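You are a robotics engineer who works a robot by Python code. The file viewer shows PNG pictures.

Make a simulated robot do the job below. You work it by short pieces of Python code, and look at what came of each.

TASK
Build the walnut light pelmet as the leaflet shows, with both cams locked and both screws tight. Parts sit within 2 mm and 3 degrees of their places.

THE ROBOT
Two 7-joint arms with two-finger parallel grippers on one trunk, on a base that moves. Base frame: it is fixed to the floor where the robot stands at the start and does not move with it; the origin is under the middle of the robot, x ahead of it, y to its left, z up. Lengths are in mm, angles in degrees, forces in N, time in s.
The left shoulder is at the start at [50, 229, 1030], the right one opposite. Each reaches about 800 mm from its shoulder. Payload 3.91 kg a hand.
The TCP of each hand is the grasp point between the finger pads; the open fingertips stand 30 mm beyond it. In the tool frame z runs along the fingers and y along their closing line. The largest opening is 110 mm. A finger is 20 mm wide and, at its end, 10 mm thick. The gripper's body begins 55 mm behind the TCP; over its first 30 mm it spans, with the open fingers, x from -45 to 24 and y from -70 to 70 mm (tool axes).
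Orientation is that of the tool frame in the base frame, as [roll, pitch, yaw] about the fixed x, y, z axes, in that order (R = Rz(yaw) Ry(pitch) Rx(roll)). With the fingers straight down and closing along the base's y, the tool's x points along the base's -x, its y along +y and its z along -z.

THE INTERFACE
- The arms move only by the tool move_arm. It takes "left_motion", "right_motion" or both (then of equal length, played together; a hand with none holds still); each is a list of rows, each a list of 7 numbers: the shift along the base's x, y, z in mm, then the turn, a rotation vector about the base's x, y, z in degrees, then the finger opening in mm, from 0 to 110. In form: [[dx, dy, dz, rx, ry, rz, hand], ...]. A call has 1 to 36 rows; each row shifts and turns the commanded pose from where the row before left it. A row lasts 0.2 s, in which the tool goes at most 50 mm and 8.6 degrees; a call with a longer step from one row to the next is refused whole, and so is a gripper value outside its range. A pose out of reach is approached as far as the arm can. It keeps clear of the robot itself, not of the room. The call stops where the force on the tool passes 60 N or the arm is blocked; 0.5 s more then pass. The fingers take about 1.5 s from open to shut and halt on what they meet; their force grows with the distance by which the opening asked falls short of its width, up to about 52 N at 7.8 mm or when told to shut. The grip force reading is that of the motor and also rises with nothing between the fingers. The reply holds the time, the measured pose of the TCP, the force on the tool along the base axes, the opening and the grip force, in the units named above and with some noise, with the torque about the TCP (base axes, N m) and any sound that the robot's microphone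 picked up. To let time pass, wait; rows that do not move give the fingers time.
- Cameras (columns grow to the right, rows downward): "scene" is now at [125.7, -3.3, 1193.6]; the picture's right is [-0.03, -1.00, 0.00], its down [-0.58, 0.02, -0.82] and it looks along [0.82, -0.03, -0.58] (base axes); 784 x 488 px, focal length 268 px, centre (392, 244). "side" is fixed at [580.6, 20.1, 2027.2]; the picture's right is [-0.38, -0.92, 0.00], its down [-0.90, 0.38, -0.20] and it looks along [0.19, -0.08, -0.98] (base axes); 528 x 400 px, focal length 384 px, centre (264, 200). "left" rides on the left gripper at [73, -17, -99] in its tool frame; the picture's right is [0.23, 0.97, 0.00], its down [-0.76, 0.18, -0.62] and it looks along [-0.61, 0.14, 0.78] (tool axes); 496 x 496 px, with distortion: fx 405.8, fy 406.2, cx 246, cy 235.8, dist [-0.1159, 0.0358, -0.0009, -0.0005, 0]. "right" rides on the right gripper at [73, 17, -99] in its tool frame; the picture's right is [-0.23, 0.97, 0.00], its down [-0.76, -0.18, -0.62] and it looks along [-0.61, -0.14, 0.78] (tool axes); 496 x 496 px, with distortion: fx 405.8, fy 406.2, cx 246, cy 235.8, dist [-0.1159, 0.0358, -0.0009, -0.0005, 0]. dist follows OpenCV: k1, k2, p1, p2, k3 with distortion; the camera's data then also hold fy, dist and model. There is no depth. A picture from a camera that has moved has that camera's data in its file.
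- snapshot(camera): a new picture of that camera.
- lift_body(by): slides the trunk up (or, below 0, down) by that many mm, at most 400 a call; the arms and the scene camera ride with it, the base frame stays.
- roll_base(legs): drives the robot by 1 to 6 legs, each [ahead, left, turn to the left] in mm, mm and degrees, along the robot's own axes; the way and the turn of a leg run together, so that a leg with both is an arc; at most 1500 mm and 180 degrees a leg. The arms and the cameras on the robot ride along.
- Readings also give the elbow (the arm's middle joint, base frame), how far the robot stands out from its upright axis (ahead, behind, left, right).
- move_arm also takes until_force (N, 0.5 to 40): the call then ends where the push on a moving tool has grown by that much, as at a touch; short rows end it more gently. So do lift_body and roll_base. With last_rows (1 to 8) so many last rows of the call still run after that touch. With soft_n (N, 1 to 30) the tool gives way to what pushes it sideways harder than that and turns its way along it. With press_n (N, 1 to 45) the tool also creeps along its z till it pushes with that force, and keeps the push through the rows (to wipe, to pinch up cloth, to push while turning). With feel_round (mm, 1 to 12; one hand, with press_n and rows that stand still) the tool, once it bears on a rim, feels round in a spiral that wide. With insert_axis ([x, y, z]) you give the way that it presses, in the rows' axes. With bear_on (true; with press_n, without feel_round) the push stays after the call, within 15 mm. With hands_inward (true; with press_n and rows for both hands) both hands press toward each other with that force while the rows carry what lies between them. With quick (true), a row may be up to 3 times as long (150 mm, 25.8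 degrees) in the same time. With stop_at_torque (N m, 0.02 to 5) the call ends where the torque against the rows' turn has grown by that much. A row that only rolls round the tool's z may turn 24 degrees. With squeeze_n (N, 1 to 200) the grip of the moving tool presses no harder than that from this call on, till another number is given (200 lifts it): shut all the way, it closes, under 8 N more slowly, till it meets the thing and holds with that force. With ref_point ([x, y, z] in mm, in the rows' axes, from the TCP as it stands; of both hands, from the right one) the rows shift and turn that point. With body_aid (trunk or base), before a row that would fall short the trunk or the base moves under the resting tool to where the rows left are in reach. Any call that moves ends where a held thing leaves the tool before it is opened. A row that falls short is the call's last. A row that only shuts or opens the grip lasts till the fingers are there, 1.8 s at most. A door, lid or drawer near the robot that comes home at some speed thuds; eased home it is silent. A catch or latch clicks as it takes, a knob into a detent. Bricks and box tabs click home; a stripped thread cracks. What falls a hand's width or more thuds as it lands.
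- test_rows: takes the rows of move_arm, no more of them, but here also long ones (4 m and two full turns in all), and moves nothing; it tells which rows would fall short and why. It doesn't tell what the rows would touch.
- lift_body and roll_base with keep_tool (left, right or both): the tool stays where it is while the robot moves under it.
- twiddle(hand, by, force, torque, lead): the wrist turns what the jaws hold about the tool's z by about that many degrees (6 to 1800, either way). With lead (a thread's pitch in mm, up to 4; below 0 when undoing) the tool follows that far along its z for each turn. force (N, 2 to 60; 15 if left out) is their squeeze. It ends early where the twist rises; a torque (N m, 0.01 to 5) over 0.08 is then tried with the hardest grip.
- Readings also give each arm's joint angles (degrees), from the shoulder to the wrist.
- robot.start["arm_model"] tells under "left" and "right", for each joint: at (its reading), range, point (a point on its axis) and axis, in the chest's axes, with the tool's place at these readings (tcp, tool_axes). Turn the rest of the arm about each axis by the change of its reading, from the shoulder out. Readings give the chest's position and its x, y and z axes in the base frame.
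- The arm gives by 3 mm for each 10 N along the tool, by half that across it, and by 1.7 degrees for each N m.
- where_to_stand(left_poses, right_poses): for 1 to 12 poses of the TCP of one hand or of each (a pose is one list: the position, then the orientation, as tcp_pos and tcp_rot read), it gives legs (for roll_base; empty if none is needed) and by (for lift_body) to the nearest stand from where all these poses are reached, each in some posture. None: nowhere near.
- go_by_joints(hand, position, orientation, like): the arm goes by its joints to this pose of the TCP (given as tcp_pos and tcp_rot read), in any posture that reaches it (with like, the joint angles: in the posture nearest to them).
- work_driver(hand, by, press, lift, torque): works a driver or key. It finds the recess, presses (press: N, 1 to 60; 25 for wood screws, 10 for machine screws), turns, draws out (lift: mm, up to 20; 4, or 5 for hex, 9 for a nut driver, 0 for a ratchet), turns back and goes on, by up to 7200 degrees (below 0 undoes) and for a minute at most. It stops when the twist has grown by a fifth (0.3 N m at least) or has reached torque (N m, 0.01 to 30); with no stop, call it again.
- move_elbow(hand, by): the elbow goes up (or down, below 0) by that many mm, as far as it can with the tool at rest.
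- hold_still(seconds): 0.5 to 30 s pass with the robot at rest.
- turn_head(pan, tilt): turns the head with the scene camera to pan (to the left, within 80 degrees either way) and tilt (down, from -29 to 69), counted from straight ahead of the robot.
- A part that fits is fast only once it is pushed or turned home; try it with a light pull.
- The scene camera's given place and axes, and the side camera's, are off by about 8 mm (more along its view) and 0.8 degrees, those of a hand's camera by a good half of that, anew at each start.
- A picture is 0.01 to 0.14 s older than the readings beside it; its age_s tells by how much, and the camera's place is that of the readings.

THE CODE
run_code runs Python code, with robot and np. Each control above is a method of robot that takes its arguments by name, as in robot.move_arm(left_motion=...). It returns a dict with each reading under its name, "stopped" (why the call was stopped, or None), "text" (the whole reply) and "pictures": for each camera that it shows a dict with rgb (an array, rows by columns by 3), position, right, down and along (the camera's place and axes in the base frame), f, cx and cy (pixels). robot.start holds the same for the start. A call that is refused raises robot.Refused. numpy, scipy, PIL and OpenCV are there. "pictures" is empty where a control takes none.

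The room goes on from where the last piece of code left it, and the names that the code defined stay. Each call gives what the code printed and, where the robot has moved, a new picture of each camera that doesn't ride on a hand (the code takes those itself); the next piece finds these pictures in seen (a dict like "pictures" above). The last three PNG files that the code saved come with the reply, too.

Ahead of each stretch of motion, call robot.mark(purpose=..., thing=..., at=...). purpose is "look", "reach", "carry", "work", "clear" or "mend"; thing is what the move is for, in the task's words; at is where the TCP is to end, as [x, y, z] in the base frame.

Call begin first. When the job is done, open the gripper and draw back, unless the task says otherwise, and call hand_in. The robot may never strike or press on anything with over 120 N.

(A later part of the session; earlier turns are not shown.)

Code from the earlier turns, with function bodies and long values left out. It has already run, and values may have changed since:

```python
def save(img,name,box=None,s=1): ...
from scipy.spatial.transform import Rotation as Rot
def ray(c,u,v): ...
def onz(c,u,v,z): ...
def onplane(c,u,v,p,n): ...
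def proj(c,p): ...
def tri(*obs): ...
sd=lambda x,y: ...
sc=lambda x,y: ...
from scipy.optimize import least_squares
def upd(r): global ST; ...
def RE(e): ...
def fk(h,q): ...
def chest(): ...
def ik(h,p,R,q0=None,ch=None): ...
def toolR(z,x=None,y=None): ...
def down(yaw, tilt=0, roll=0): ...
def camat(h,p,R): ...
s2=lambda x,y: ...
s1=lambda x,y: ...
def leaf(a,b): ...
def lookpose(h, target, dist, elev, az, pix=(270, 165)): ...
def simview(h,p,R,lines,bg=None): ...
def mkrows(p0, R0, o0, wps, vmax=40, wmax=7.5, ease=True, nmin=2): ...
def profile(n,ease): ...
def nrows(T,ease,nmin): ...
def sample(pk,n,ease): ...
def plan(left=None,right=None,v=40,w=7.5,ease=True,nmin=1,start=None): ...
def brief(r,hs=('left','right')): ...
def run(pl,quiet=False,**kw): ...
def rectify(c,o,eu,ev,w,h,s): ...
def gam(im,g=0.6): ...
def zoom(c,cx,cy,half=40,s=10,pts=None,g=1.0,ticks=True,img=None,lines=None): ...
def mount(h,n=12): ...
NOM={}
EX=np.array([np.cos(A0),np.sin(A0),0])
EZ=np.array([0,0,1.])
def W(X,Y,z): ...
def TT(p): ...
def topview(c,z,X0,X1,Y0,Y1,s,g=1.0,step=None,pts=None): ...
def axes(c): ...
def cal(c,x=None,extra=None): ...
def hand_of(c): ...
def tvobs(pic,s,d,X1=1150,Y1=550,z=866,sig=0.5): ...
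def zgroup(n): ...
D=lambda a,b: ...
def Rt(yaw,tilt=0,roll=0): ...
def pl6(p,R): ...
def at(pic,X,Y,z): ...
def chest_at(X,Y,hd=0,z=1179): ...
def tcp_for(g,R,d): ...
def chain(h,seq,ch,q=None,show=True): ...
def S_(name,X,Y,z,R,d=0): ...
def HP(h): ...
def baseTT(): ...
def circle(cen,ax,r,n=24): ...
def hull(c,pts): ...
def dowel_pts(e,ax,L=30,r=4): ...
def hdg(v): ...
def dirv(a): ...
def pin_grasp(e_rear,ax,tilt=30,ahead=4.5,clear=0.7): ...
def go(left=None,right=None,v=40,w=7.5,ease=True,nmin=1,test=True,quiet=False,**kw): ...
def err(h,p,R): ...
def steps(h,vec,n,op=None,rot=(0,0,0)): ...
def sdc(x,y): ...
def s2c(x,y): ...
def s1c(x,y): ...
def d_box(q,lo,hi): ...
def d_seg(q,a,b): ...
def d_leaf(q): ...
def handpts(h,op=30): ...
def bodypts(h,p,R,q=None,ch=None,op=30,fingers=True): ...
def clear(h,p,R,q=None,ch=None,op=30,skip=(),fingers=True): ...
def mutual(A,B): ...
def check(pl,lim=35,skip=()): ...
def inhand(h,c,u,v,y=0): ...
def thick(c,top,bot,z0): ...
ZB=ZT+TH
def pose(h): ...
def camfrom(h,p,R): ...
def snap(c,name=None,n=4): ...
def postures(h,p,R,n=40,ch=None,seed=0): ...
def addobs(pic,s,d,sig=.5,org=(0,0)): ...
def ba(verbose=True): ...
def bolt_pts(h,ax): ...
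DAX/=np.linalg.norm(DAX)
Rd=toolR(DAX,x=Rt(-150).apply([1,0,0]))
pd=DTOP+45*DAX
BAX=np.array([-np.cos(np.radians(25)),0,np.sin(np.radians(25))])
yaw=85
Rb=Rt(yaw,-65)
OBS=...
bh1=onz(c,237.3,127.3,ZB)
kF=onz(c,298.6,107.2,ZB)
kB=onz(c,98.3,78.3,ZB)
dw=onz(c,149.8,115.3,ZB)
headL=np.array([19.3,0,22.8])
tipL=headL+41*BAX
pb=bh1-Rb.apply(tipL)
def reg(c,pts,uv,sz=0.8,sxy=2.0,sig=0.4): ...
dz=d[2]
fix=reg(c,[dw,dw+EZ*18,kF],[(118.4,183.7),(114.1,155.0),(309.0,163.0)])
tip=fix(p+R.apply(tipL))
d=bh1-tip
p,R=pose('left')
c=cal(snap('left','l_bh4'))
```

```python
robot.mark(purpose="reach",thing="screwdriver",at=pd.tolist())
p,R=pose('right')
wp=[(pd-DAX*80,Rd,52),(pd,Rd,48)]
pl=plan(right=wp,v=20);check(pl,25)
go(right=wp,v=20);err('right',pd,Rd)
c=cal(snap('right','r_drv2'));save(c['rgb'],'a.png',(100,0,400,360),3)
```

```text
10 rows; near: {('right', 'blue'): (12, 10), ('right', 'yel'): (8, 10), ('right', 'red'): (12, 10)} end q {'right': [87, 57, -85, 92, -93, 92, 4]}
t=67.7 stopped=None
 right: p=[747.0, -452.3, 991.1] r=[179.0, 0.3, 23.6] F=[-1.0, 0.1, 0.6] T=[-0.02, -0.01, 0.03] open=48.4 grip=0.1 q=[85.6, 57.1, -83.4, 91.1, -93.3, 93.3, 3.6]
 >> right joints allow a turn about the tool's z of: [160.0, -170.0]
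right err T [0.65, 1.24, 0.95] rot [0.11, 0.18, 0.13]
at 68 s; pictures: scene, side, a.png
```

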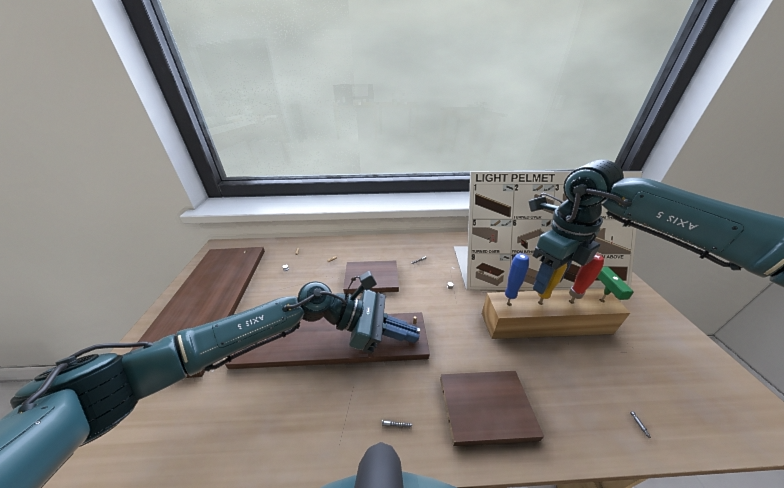

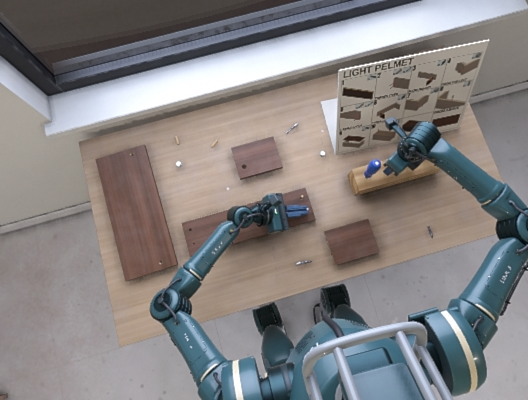

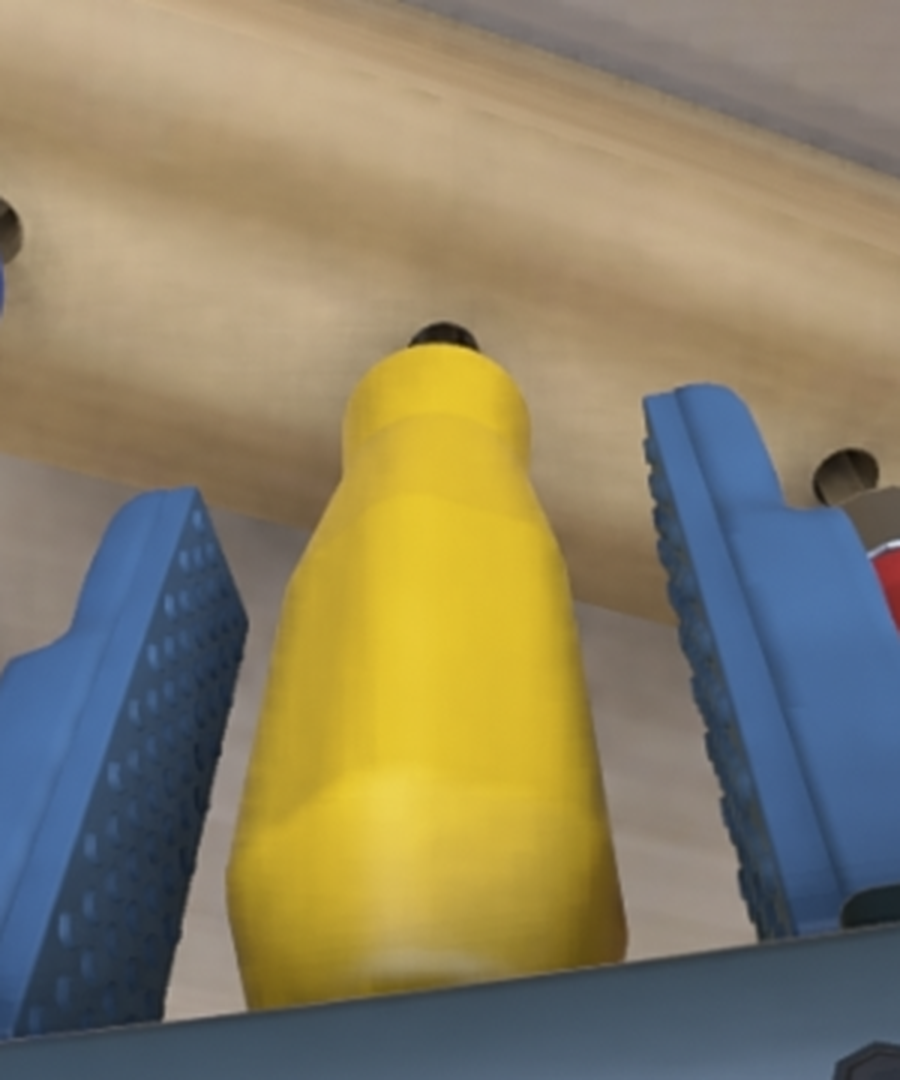

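```python
p,R=pose('right');cn=cal(NOM['right'])
print('rack hole in hand',R.inv().apply(onz(c,248,118.3,908.8)-p),'red hole',TT(onz(c,382,159.5,908.8)))
ls=[proj(cn,circle([0,0,z],EZ,r_)) for z,r_ in ((58,11),(50,12),(-28,16.5),(82,5.7))]
save(zoom(c,245,210,(90,125),5,lines=ls),'a.png')
```

```text
rack hole in hand [-2.9  0.4 82.5] red hole [ 791.4 -436.3  908.8]
zoom origin 155 85 scale 5
at 68 s; pictures: a.png
```

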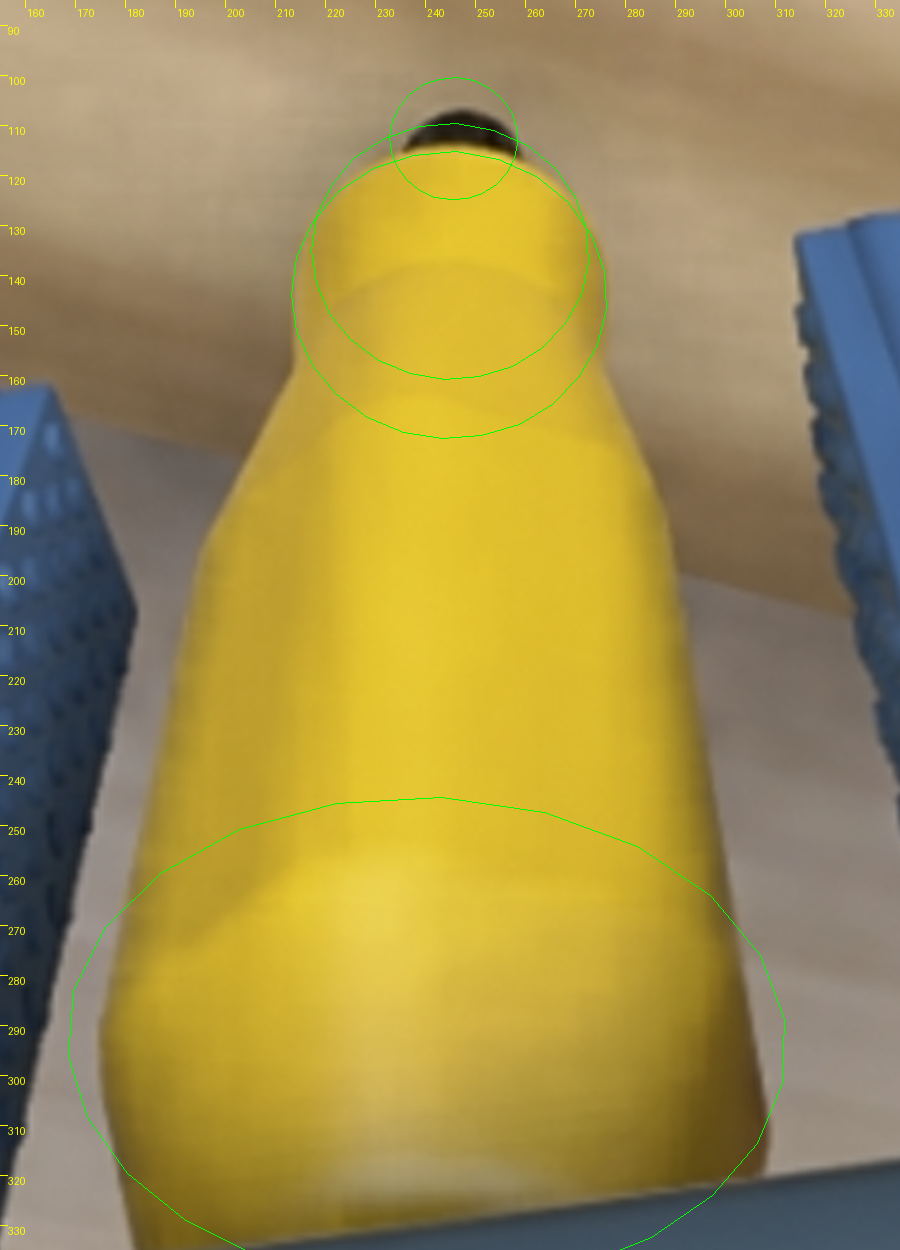

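```python
r=run({'right_motion':steps('right',R.apply([-1.7,0.1,0]),1,40)+steps('right',[0,0,0],3,0)},squeeze_n=200)
DRV_PICK=pose('right')
robot.mark(purpose="carry",thing="screwdriver",at=(bh1+EZ*(37+145)).tolist())
p,R=pose('right')
go(right=[(p-DAX*95,R)],v=25,until_force=15)
c=cal(snap('right','r_drv3'));cs3=cal(snap('scene','s_drv3',8));p,R=pose('right')
save(zoom(c,250,90,(50,70),7,pts=proj(cn,[[0,0,z] for z in (100,120,140,150)])),'a.png')
save(zoom(cs3,*proj(cs3,p+R.apply([0,0,120])),30,15,pts=proj(cs3,[p+R.apply([0,0,z]) for z in (100,120,140,150)])),'b.png')
```

```text
t=69.7 stopped=None
 right: p=[744.9, -453.8, 991.2] r=[179.0, 0.2, 23.6] F=[-0.4, -0.2, 1.3] T=[0.05, 0.02, -0.02] open=26.8 grip=52.2 q=[85.5, 57.5, -83.4, 91.4, -93.3, 93.1, 3.4]
 >> right joints allow a turn about the tool's z of: [160.0, -170.0]
t=74.0 stopped=None
 right: p=[744.1, -452.1, 1085.0] r=[178.9, 0.0, 23.6] F=[-0.3, -0.6, -0.7] T=[-0.02, -0.01, -0.03] open=26.8 grip=51.5 q=[95.4, 55.6, -80.1, 89.0, -88.2, 104.6, 3.5]
 >> right joints allow a turn about the tool's z of: [160.0, -170.0]
zoom origin 200 20 scale 7
zoom origin 519 253 scale 15
at 74 s; pictures: scene, side, a.png, b.png
```

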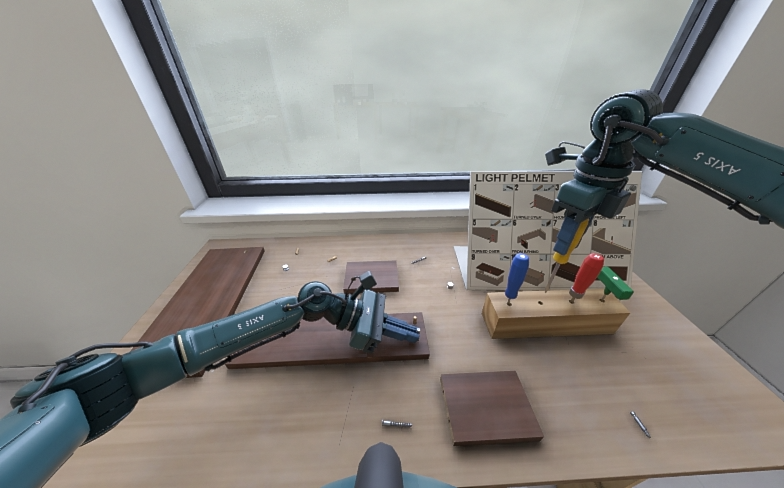

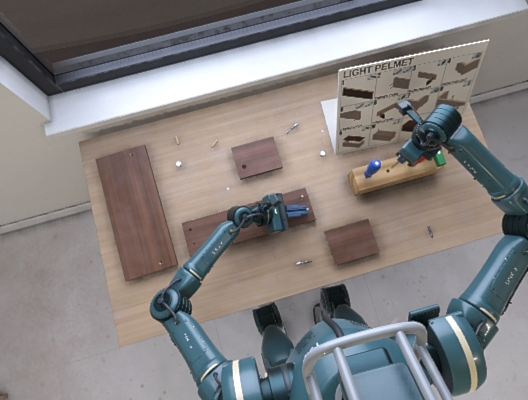

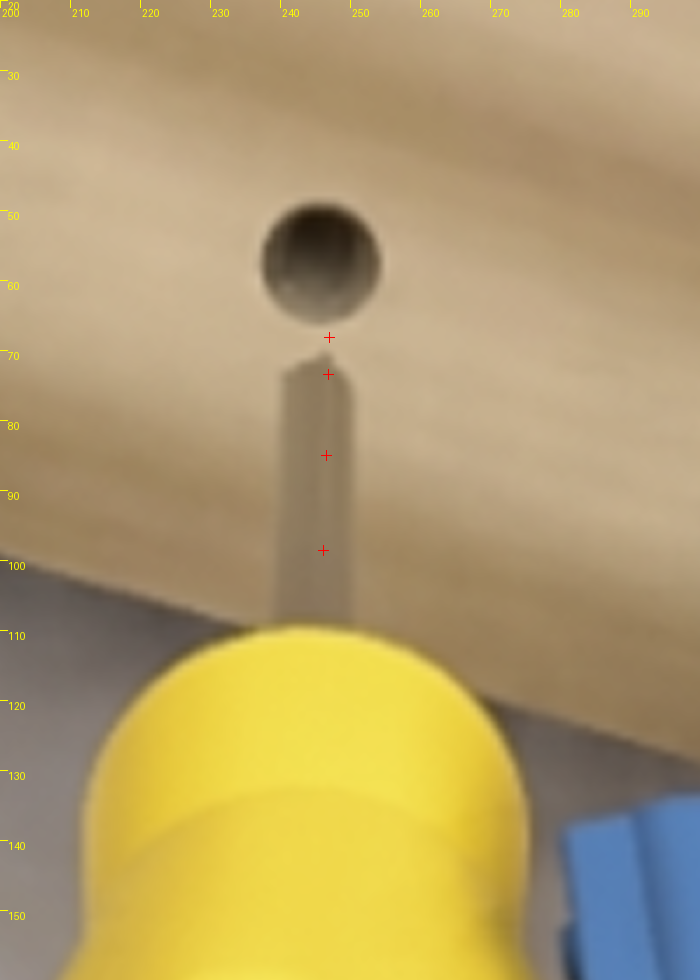

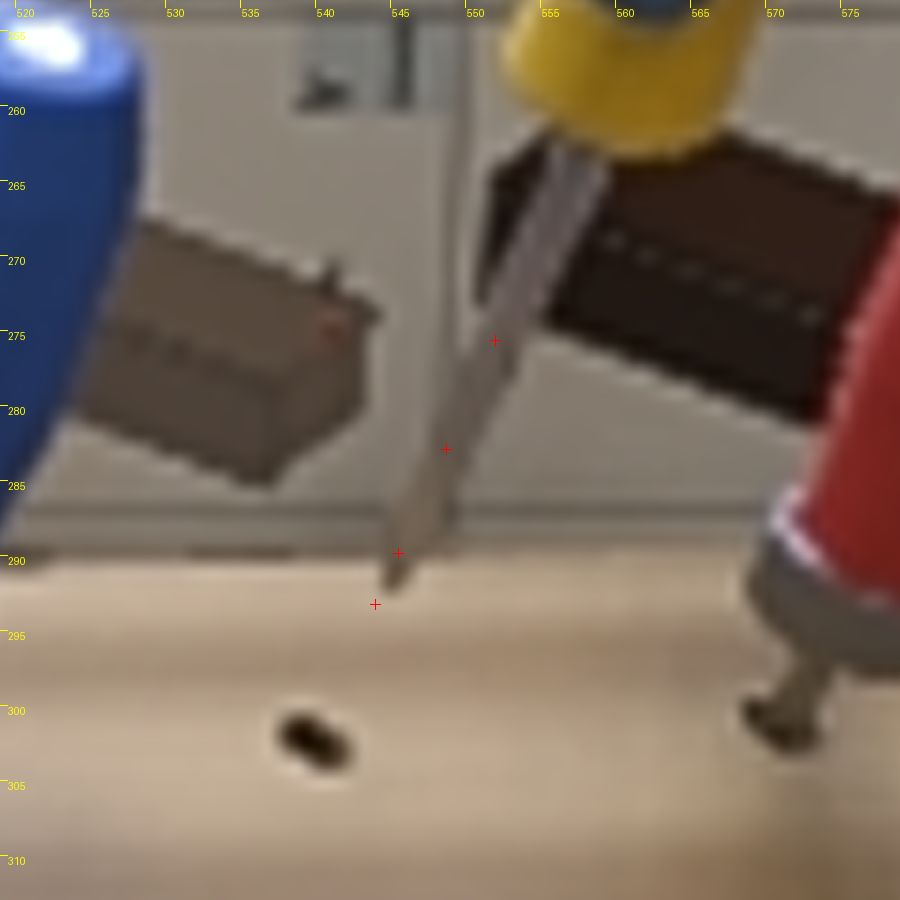

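```python
t3,e=tri((c,245.7,70.7),(cs3,544.8,292.3));tipD=R.inv().apply(t3-p);print('tip in hand',tipD,e)
RACK_Y=onz(c,245.8,57.6,908.8);print('rack hole',TT(RACK_Y))
pl_,Rl_=pose('left');head=pl_+Rl_.apply(headL);print('head',TT(head))
Rv=Rt(-155,0);pv=head+EZ*14-Rv.apply(tipD)
wp=[(p-EX*62,R),(W(730,-200,1085),Rv),(pv+EZ*20,Rv),(pv,Rv)]
pl=plan(right=wp,v=35);check(pl,30)
go(right=wp,v=35);err('right',pv,Rv)
c=cal(snap('right','r_bolt1'));cl_=cal(snap('left','l_bolt1'));p,R=pose('right')
save(zoom(c,245,75,(70,45),9,pts=proj(c,[head,p+R.apply(tipD),bh1])),'a.png')
save(zoom(cl_,255,100,(50,70),7,pts=proj(cl_,[head,p+R.apply(tipD)])),'b.png')
```

```text
tip in hand [ -0.4  -0.7 146.2] [0.3, 0.3]
rack hole [ 791.7 -367.7  908.8]
head [ 748.9 -101.9  893.3]
12 rows; near: {('right', 'yel'): (17, 1)} end q {'right': [94, 25, -83, 96, -86, 98, 46]}
t=76.8 stopped=None
 right: p=[731.3, -185.5, 1054.1] r=[179.8, 0.0, 18.3] F=[0.4, -0.3, -0.7] T=[0.0, -0.02, 0.01] open=26.8 grip=52.1 q=[93.9, 25.2, -82.9, 96.5, -85.5, 98.4, 46.9]
 >> right joints allow a turn about the tool's z of: [120.0, -210.0]
right err T [-2.78, 0.96, -0.16] rot [-0.11, -0.05, -0.2]
zoom origin 175 30 scale 9
zoom origin 205 30 scale 7
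at 77 s; pictures: scene, side, a.png, b.png
```

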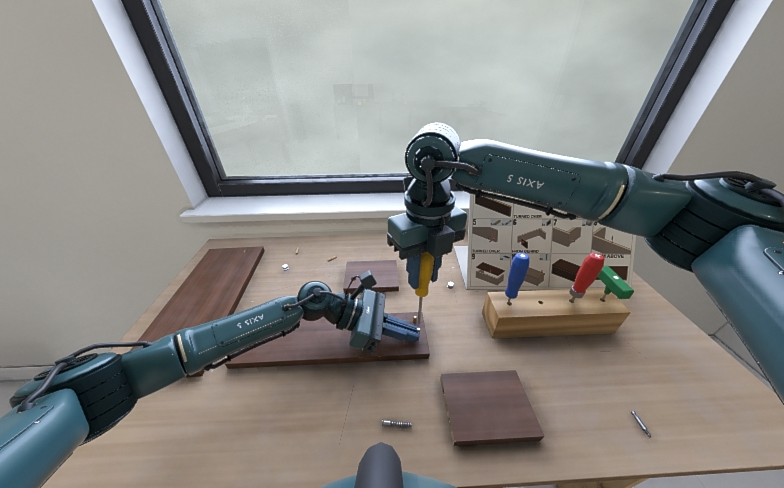

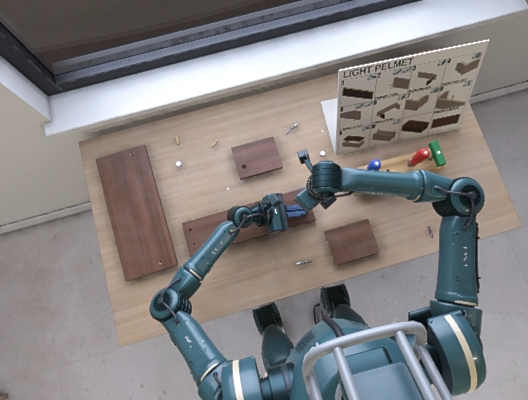

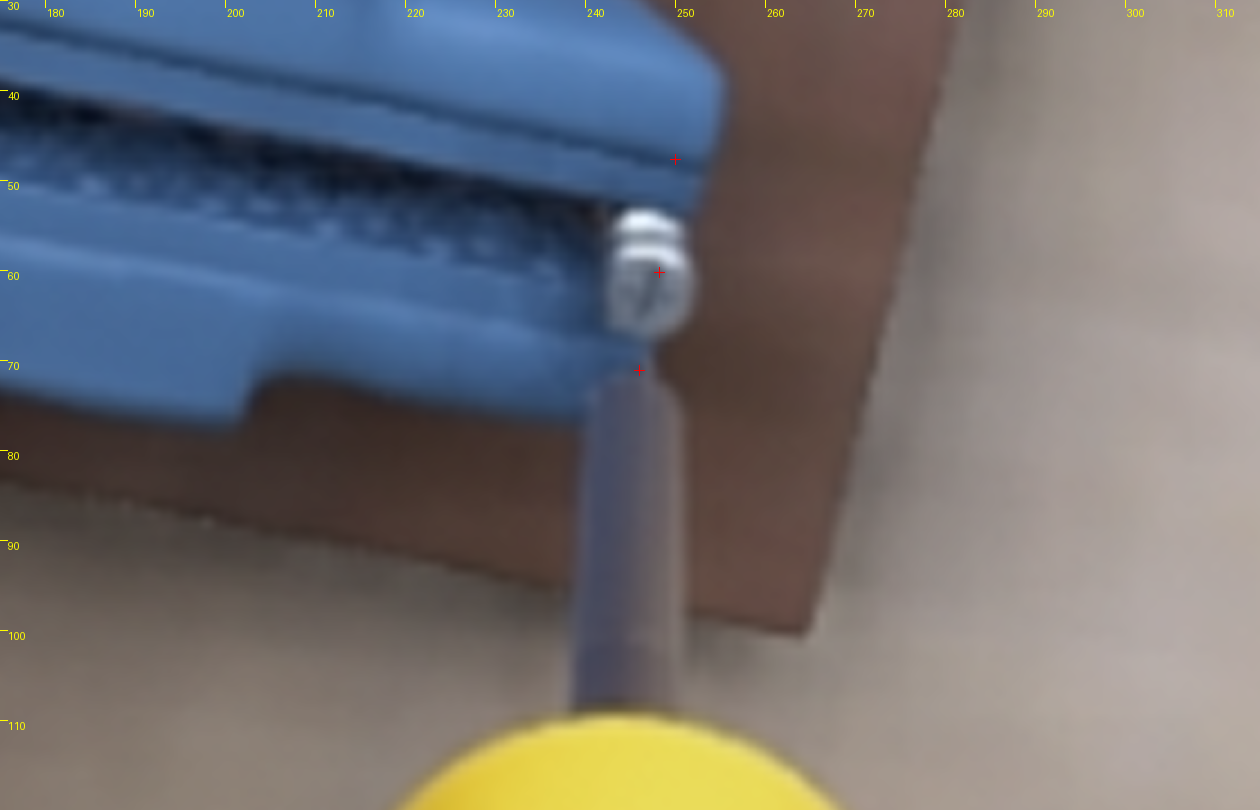

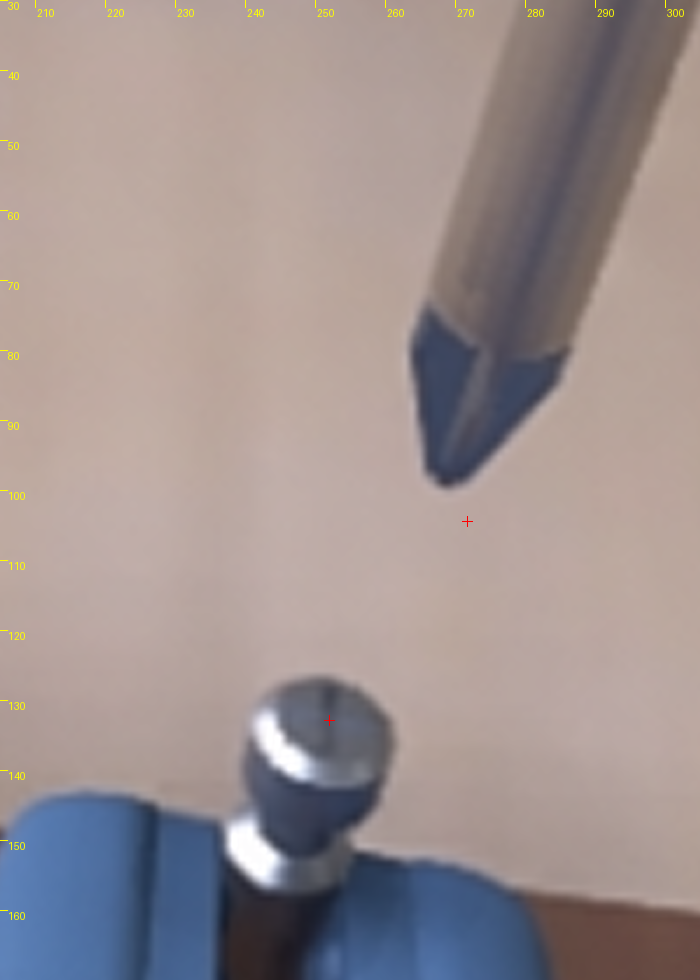

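```python
H_,e1_=tri((c,247.0,62.7),(cl_,251.7,132.6));T_,e2_=tri((c,245.7,70.7),(cl_,268.8,98.8));print(TT(H_),e1_,TT(T_),e2_,'tip in hand',R.inv().apply(T_-p))
d=H_+EZ*5-T_;print(TT(d))
rr=steps('right',d,3)+steps('right',[0,0,0],1)
r=run({'right_motion':rr})
r=run({'left_motion':steps('left',[0,0,1.5],2)},squeeze_n=8)
c=cal(snap('right','r_bolt2'));cl_=cal(snap('left','l_bolt2'));p,R=pose('right')
save(np.hstack([zoom(c,245,75,(30,35),12),zoom(cl_,255,125,(30,35),12)]),'a.png')
```

```text
[ 748.4 -101.4  894.3] [0.8, 0.8] [ 747.4 -100.8  909.5] [0.3, 0.3] tip in hand [  0.8  -0.5 143.8]
[  1.   -0.5 -10.2]
t=77.7 stopped=None
 right: p=[733.4, -185.7, 1041.9] r=[179.8, 0.1, 18.4] F=[0.5, 0.9, -0.6] T=[-0.04, -0.02, 0.01] open=26.8 grip=51.6 q=[92.9, 25.4, -83.6, 96.5, -86.5, 97.5, 46.5]
 >> right joints allow a turn about the tool's z of: [120.0, -210.0]
t=78.3 stopped=None
 left: p=[738.6, -158.1, 884.4] r=[179.3, -65.6, -100.8] F=[-0.3, 1.1, 6.8] T=[-0.16, 0.06, 0.0] open=5.0 grip=12.1 q=[53.7, 28.9, -76.2, 84.5, -58.9, 42.7, -73.5]
 >> left joints allow a turn about the tool's z of: [100.0, -310.0]
zoom origin 215 40 scale 12
zoom origin 225 90 scale 12
at 78 s; pictures: scene, side, a.png
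```

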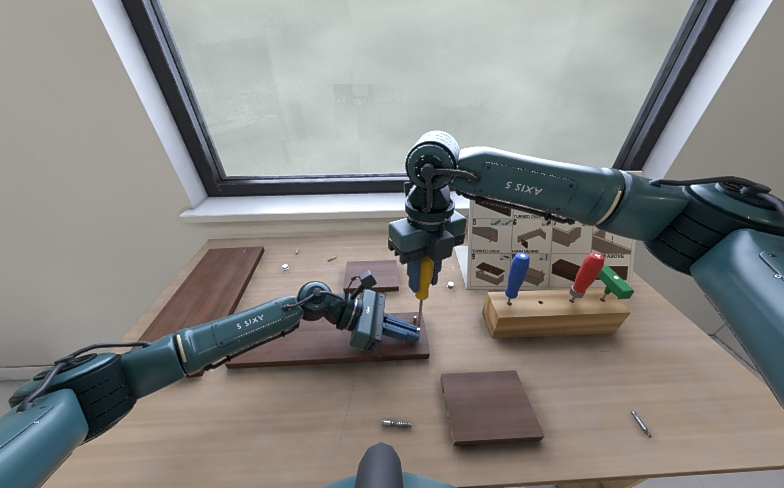

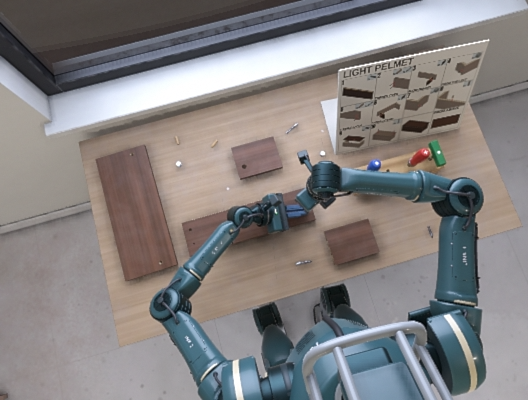

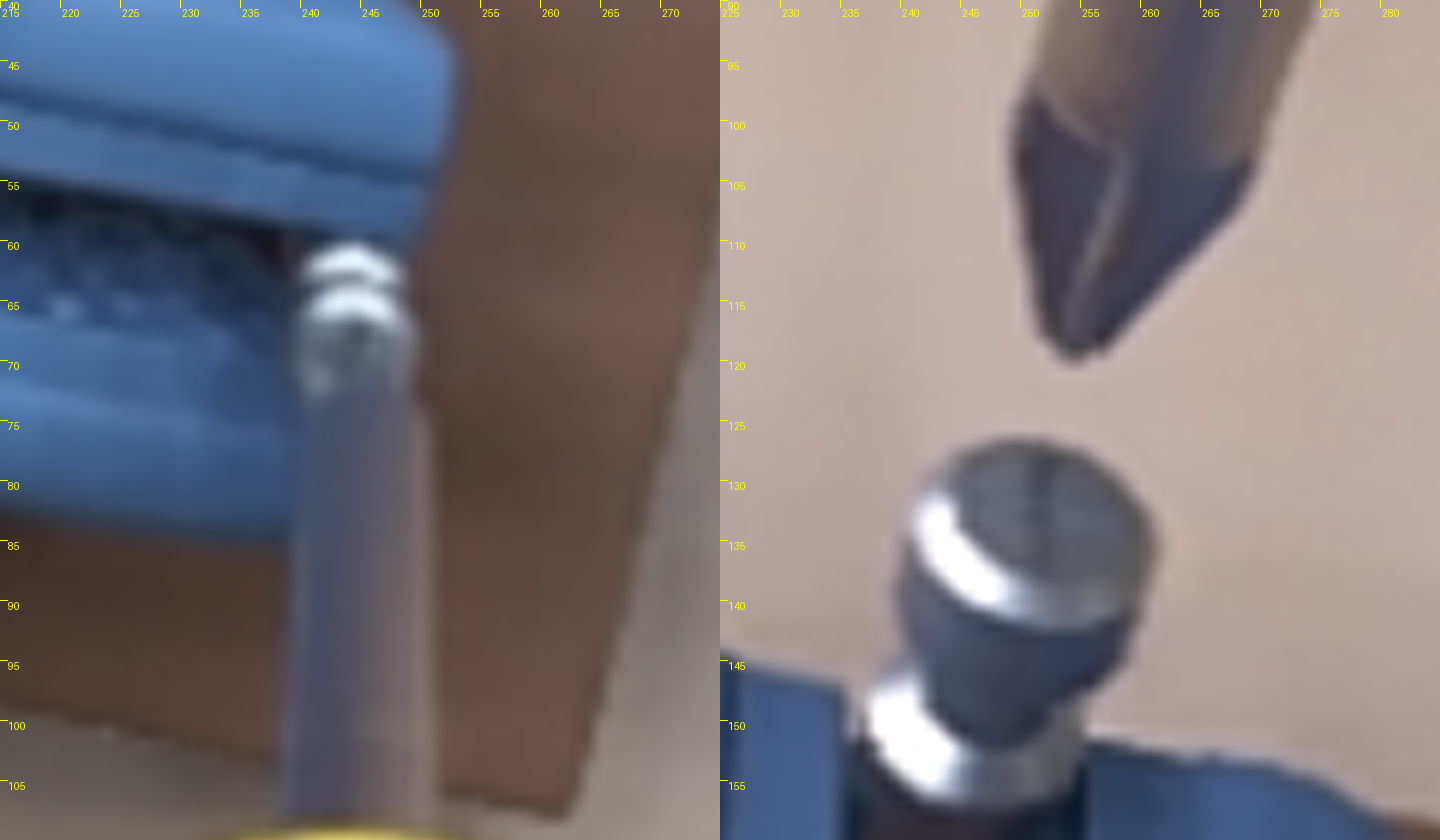

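```python
robot.mark(purpose="work",thing="cam bolt",at=(p-EZ*8).tolist())
r=upd(robot.work_driver(hand='right',by=450,press=22,lift=4));brief(r)
c=cal(snap('right','r_bolt3'));cl_=cal(snap('left','l_bolt3'));p,R=pose('right');print('tip',TT(p+R.apply([0.5,-.5,144.5])))
save(zoom(cl_,230,150,(130,70),5.5),'a.png')
```

```text
t=126.7 stopped=None
 left: p=[736.9, -159.0, 880.7] r=[179.6, -65.0, -101.0] F=[0.7, 0.1, 1.3] T=[-0.05, 0.03, 0.0] open=5.0 grip=10.2 q=[53.7, 28.8, -76.6, 84.5, -59.4, 42.4, -73.4]
 right: p=[732.3, -185.4, 1033.6] r=[180.0, -0.2, 102.4] F=[0.6, 1.7, -1.0] T=[0.16, -0.17, -0.05] open=26.8 grip=51.8 q=[87.1, 25.0, -78.0, 97.3, -91.2, 100.8, -37.1]
 >> turned: 448.0
tip [748.1 -99.3 889.2]
zoom origin 100 80 scale 5.5
at 127 s; pictures: scene, side, a.png
```

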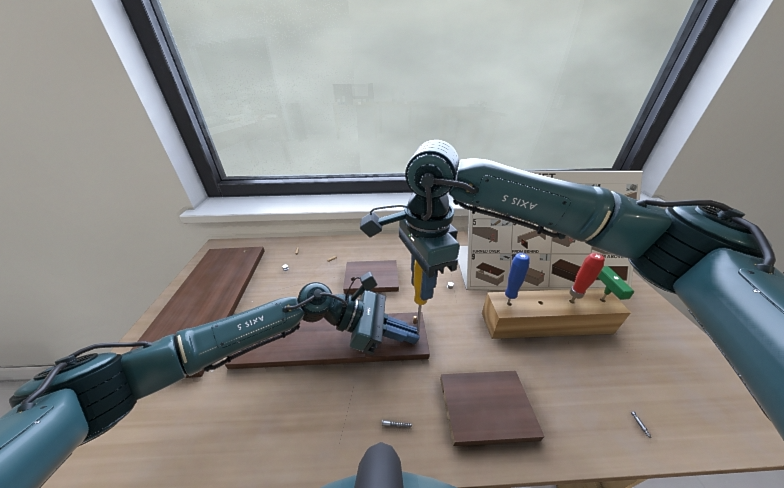

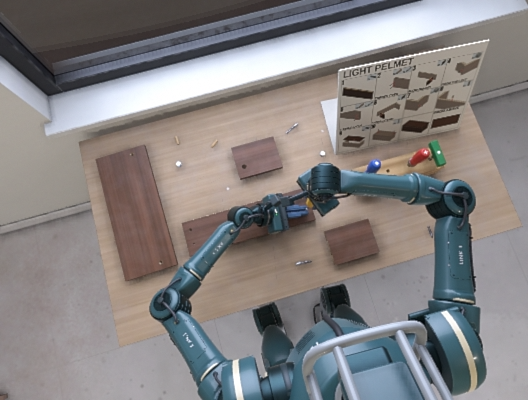

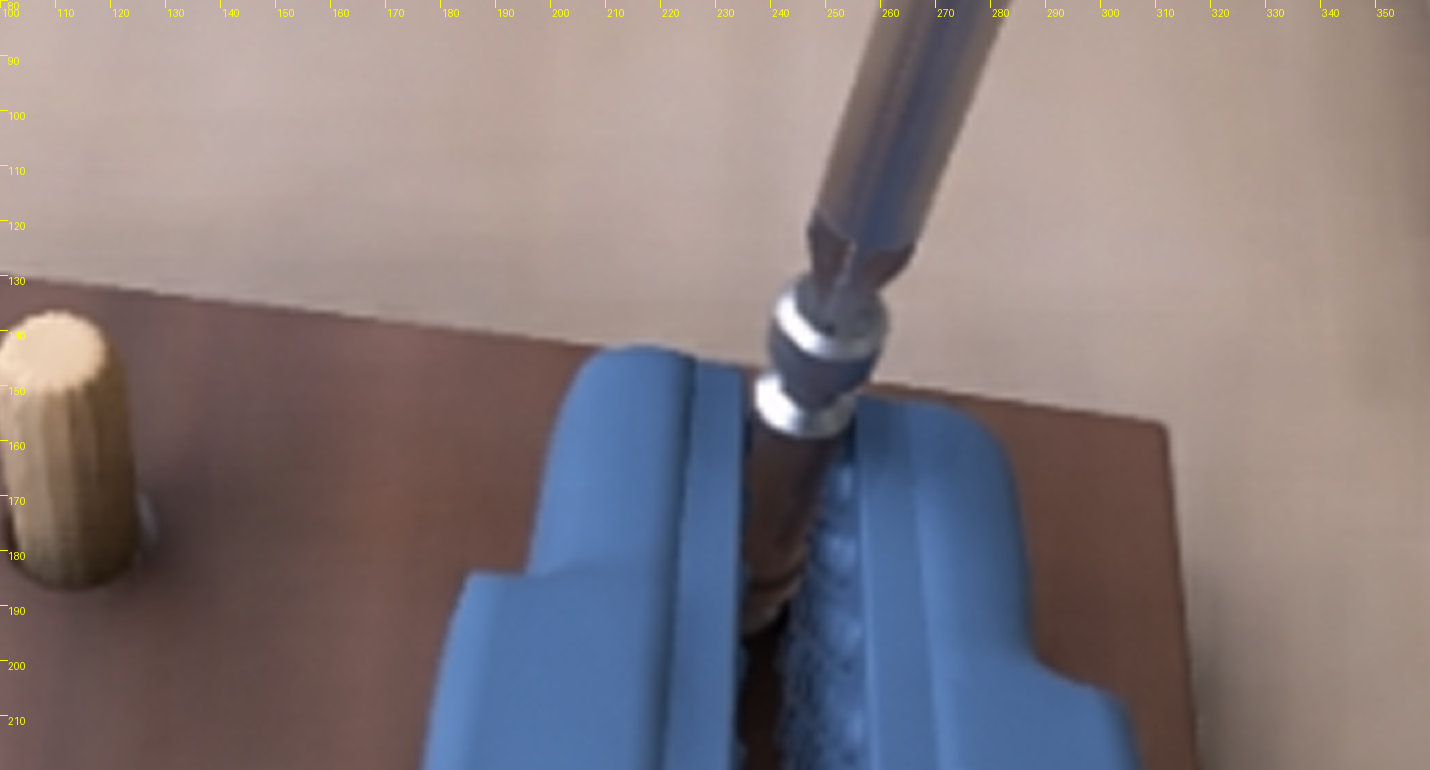

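```python
pL,RL=pose('left');Rh=Rt(90,-35);ph_=W(767,50,ZB+4)-Rh.apply([-10,0,30])
robot.mark(purpose="reach",thing="front board",at=ph_.tolist())
run({'left_motion':steps('left',[0,0,1],1,16)},quiet=True)
wp=[(pL+dirv(85)*30+EZ*8,RL,16),((pL+ph_)/2+EZ*22,Rt(88,-50),10),(ph_,Rh,10)]
pl=plan(left=wp,v=30);check(pl,30)
go(left=wp,v=30)
robot.mark(purpose="work",thing="front board",at=(ph_-4*EZ).tolist())
r=run({'left_motion':steps('left',[0,0,-2],2)+steps('left',[0,0,0],4)},press_n=20,insert_axis=[0,0,-1],bear_on=True)
cl_=cal(snap('left','l_bolt4'));save(cl_['rgb'],'a.png',(0,0,496,300),3)
```

```text
7 rows; near: {('left', 'table'): (22, 7)} end q {'left': [72, 44, -89, 96, -79, 53, -47]}
t=129.5 stopped=None
 left: p=[769.8, -28.2, 892.8] r=[179.7, -35.0, -96.7] F=[-0.2, -0.4, -1.0] T=[-0.02, 0.01, 0.02] open=10.1 grip=0.1 q=[72.1, 43.3, -89.0, 95.5, -78.8, 53.6, -47.1]
 >> left joints allow a turn about the tool's z of: [120.0, -260.0]
t=130.9 stopped=None
 left: p=[769.4, -28.4, 888.5] r=[-180.0, -35.7, -96.8] F=[-3.8, 4.2, 18.7] T=[-0.08, 0.14, -0.02] open=10.1 grip=0.0 q=[71.1, 43.3, -88.6, 94.9, -78.4, 53.0, -48.3]
 >> left joints allow a turn about the tool's z of: [120.0, -260.0]
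at 131 s; pictures: scene, side, a.png
```

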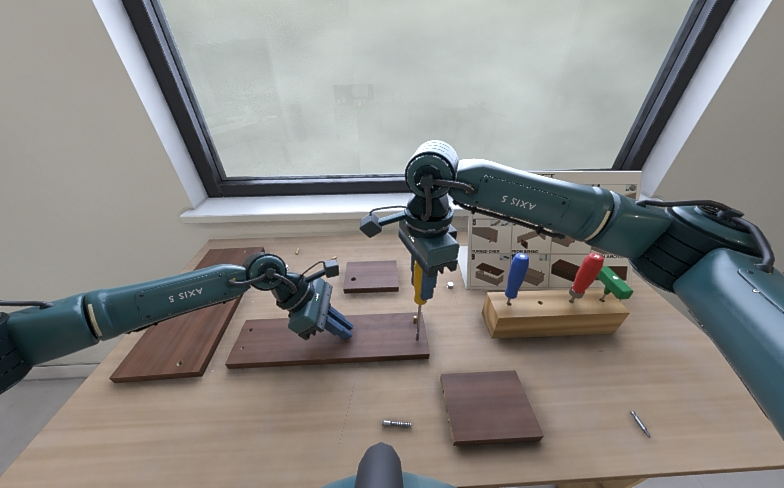

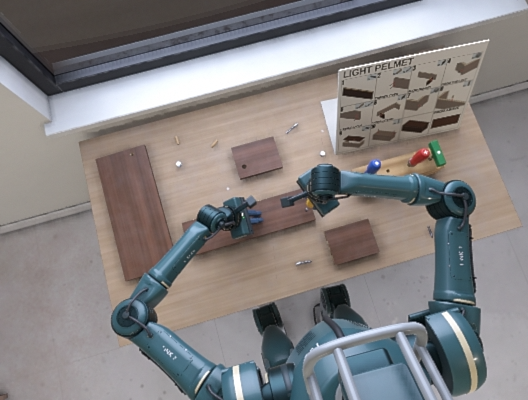

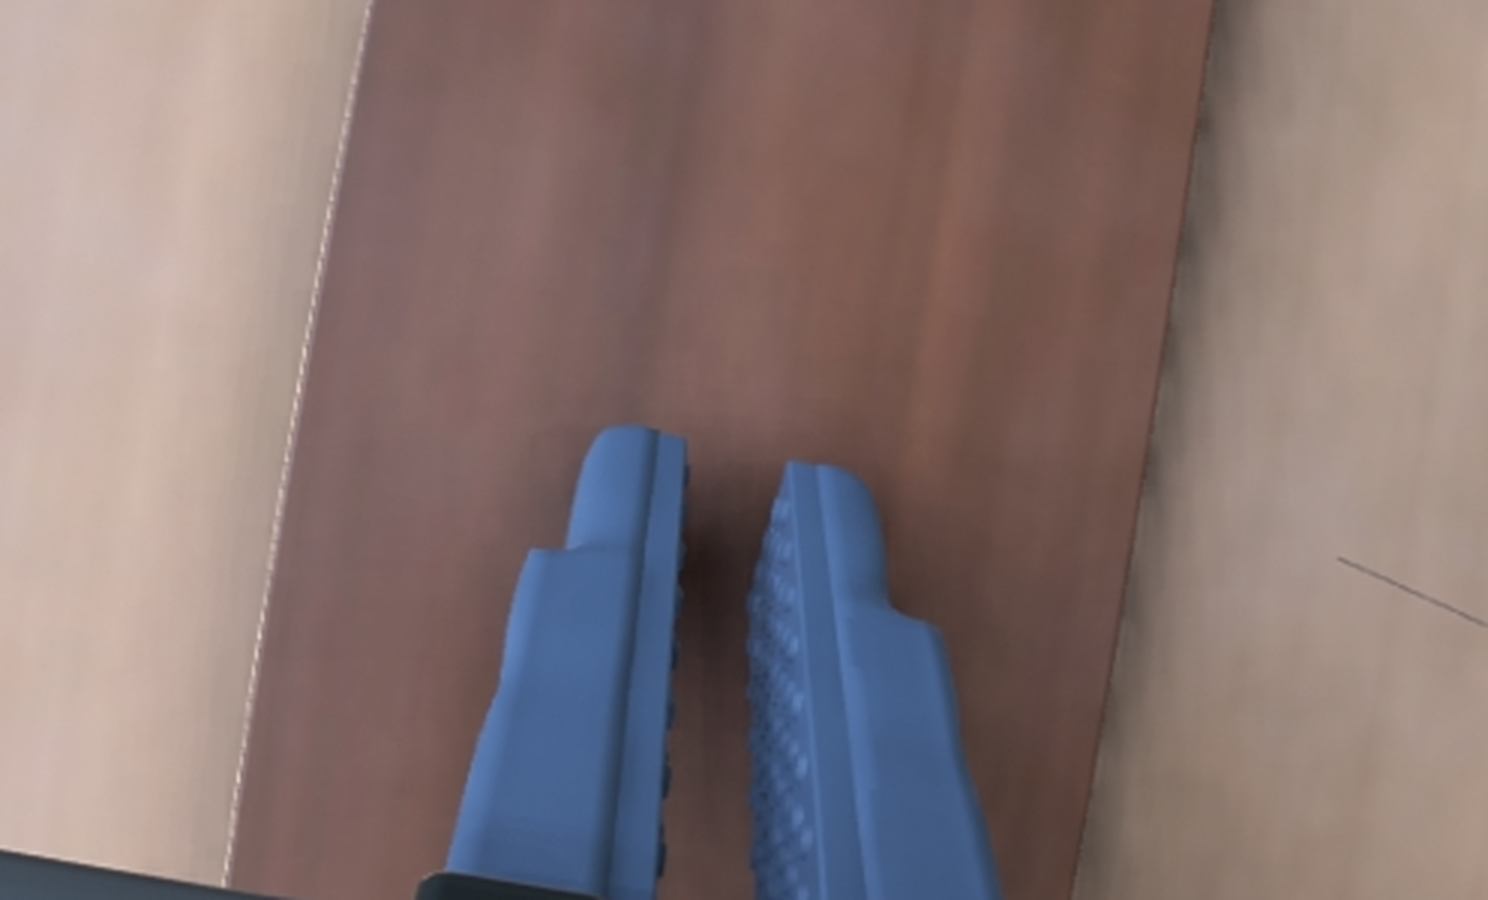

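```python
robot.mark(purpose="work",thing="cam bolt",at=(pose('right')[0]-EZ*4).tolist())
r=upd(robot.work_driver(hand='right',by=1000,press=25,lift=4));brief(r)
c=cal(snap('right','r_bolt4'));p,R=pose('right');print('tip',TT(p+R.apply([0.5,-.5,144.5])))
cs3=cal(snap('scene','s_tmp',8))
save(np.hstack([zoom(c,245,65,35,10),zoom(cs3,*proj(cs3,bh1+15*EZ),14,25,pts=proj(cs3,[bh1,bh1+EZ*29]))]),'a.png')
```

```text
t=171.9 stopped=the twist has grown
 left: p=[769.6, -28.8, 888.5] r=[-179.7, -35.5, -96.8] F=[-3.2, 4.0, 19.7] T=[-0.07, 0.18, -0.02] open=10.3 grip=0.5 q=[70.5, 42.9, -89.0, 94.3, -79.2, 52.3, -48.5]
 right: p=[730.2, -186.1, 1025.2] r=[179.6, -0.5, 51.6] F=[-0.5, 0.8, -0.4] T=[0.03, 0.12, 0.02] open=26.8 grip=51.6 q=[85.6, 25.3, -79.0, 98.0, -93.1, 99.3, 13.8]
 >> turned: 696.0 | stopped: the twist has grown
tip [ 747.5 -100.5  881.4]
zoom origin 210 30 scale 10
zoom origin 404 323 scale 25
at 172 s; pictures: scene, side, a.png
```

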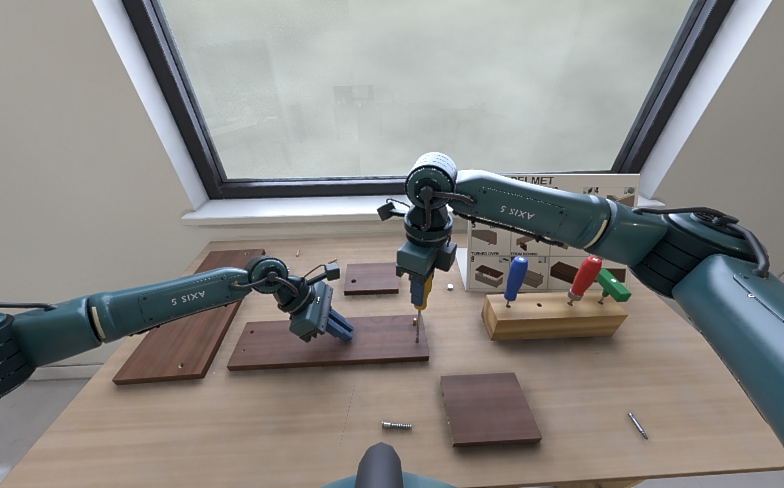

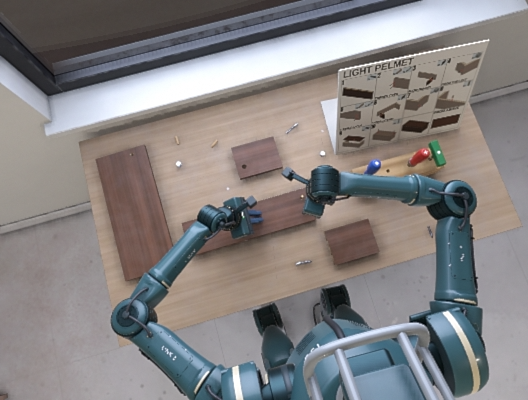

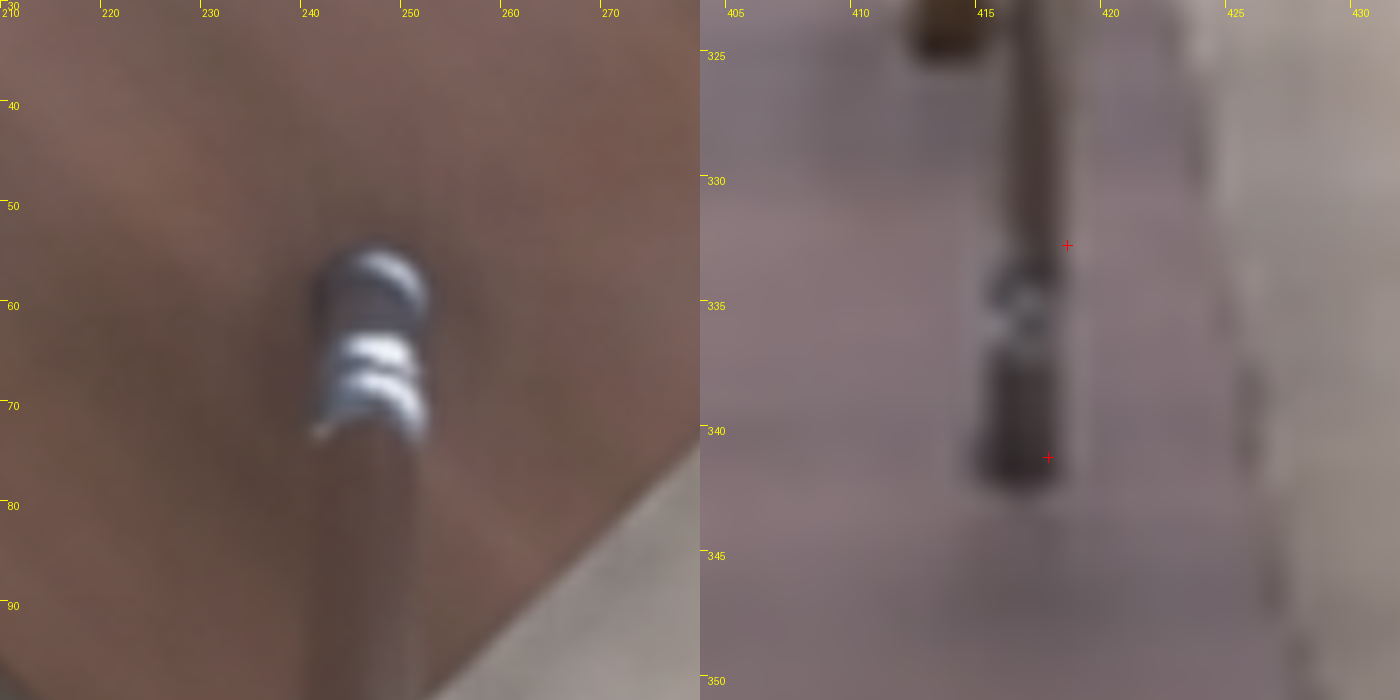

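```python
p,R=pose('right');Rr=Rt(-150,0);tipD=np.array([0.3,-0.5,144.7])
pr=RACK_Y+EZ*16-Rr.apply(tipD)
robot.mark(purpose="carry",thing="screwdriver",at=DRV_PICK[0].tolist())
wp=[(p+EZ*22,R),(W(735,-160,1072),Rt(-135)),(W(728,-345,1075),Rr),(pr,Rr)]
pl=plan(right=wp,v=35);check(pl,30)
go(right=wp,v=35);err('right',pr,Rr)
c=cal(snap('right','r_tmp'));p,R=pose('right');cs3=cal(snap('scene','s_tmp',8))
save(np.hstack([zoom(c,245,75,35,10,pts=proj(c,[RACK_Y,p+R.apply(tipD)])),zoom(cs3,*proj(cs3,RACK_Y+10*EZ),14,25,pts=proj(cs3,[RACK_Y,p+R.apply(tipD)]))]),'a.png')
```

```text
12 rows; near: {('right', 'yel'): (2, 11)} end q {'right': [88, 56, -74, 89, -91, 105, 2]}
t=174.8 stopped=None
 right: p=[747.8, -456.5, 1069.5] r=[180.0, -0.1, 23.7] F=[-0.1, 0.6, -1.6] T=[-0.02, 0.02, -0.03] open=26.8 grip=51.9 q=[90.8, 55.9, -77.8, 88.2, -89.9, 103.0, 2.1]
 >> right joints allow a turn about the tool's z of: [170.0, -170.0]
right err T [2.65, -0.29, -0.32] rot [0.03, -0.06, 0.25]
zoom origin 210 40 scale 10
zoom origin 526 287 scale 25
at 175 s; pictures: scene, side, a.png
```

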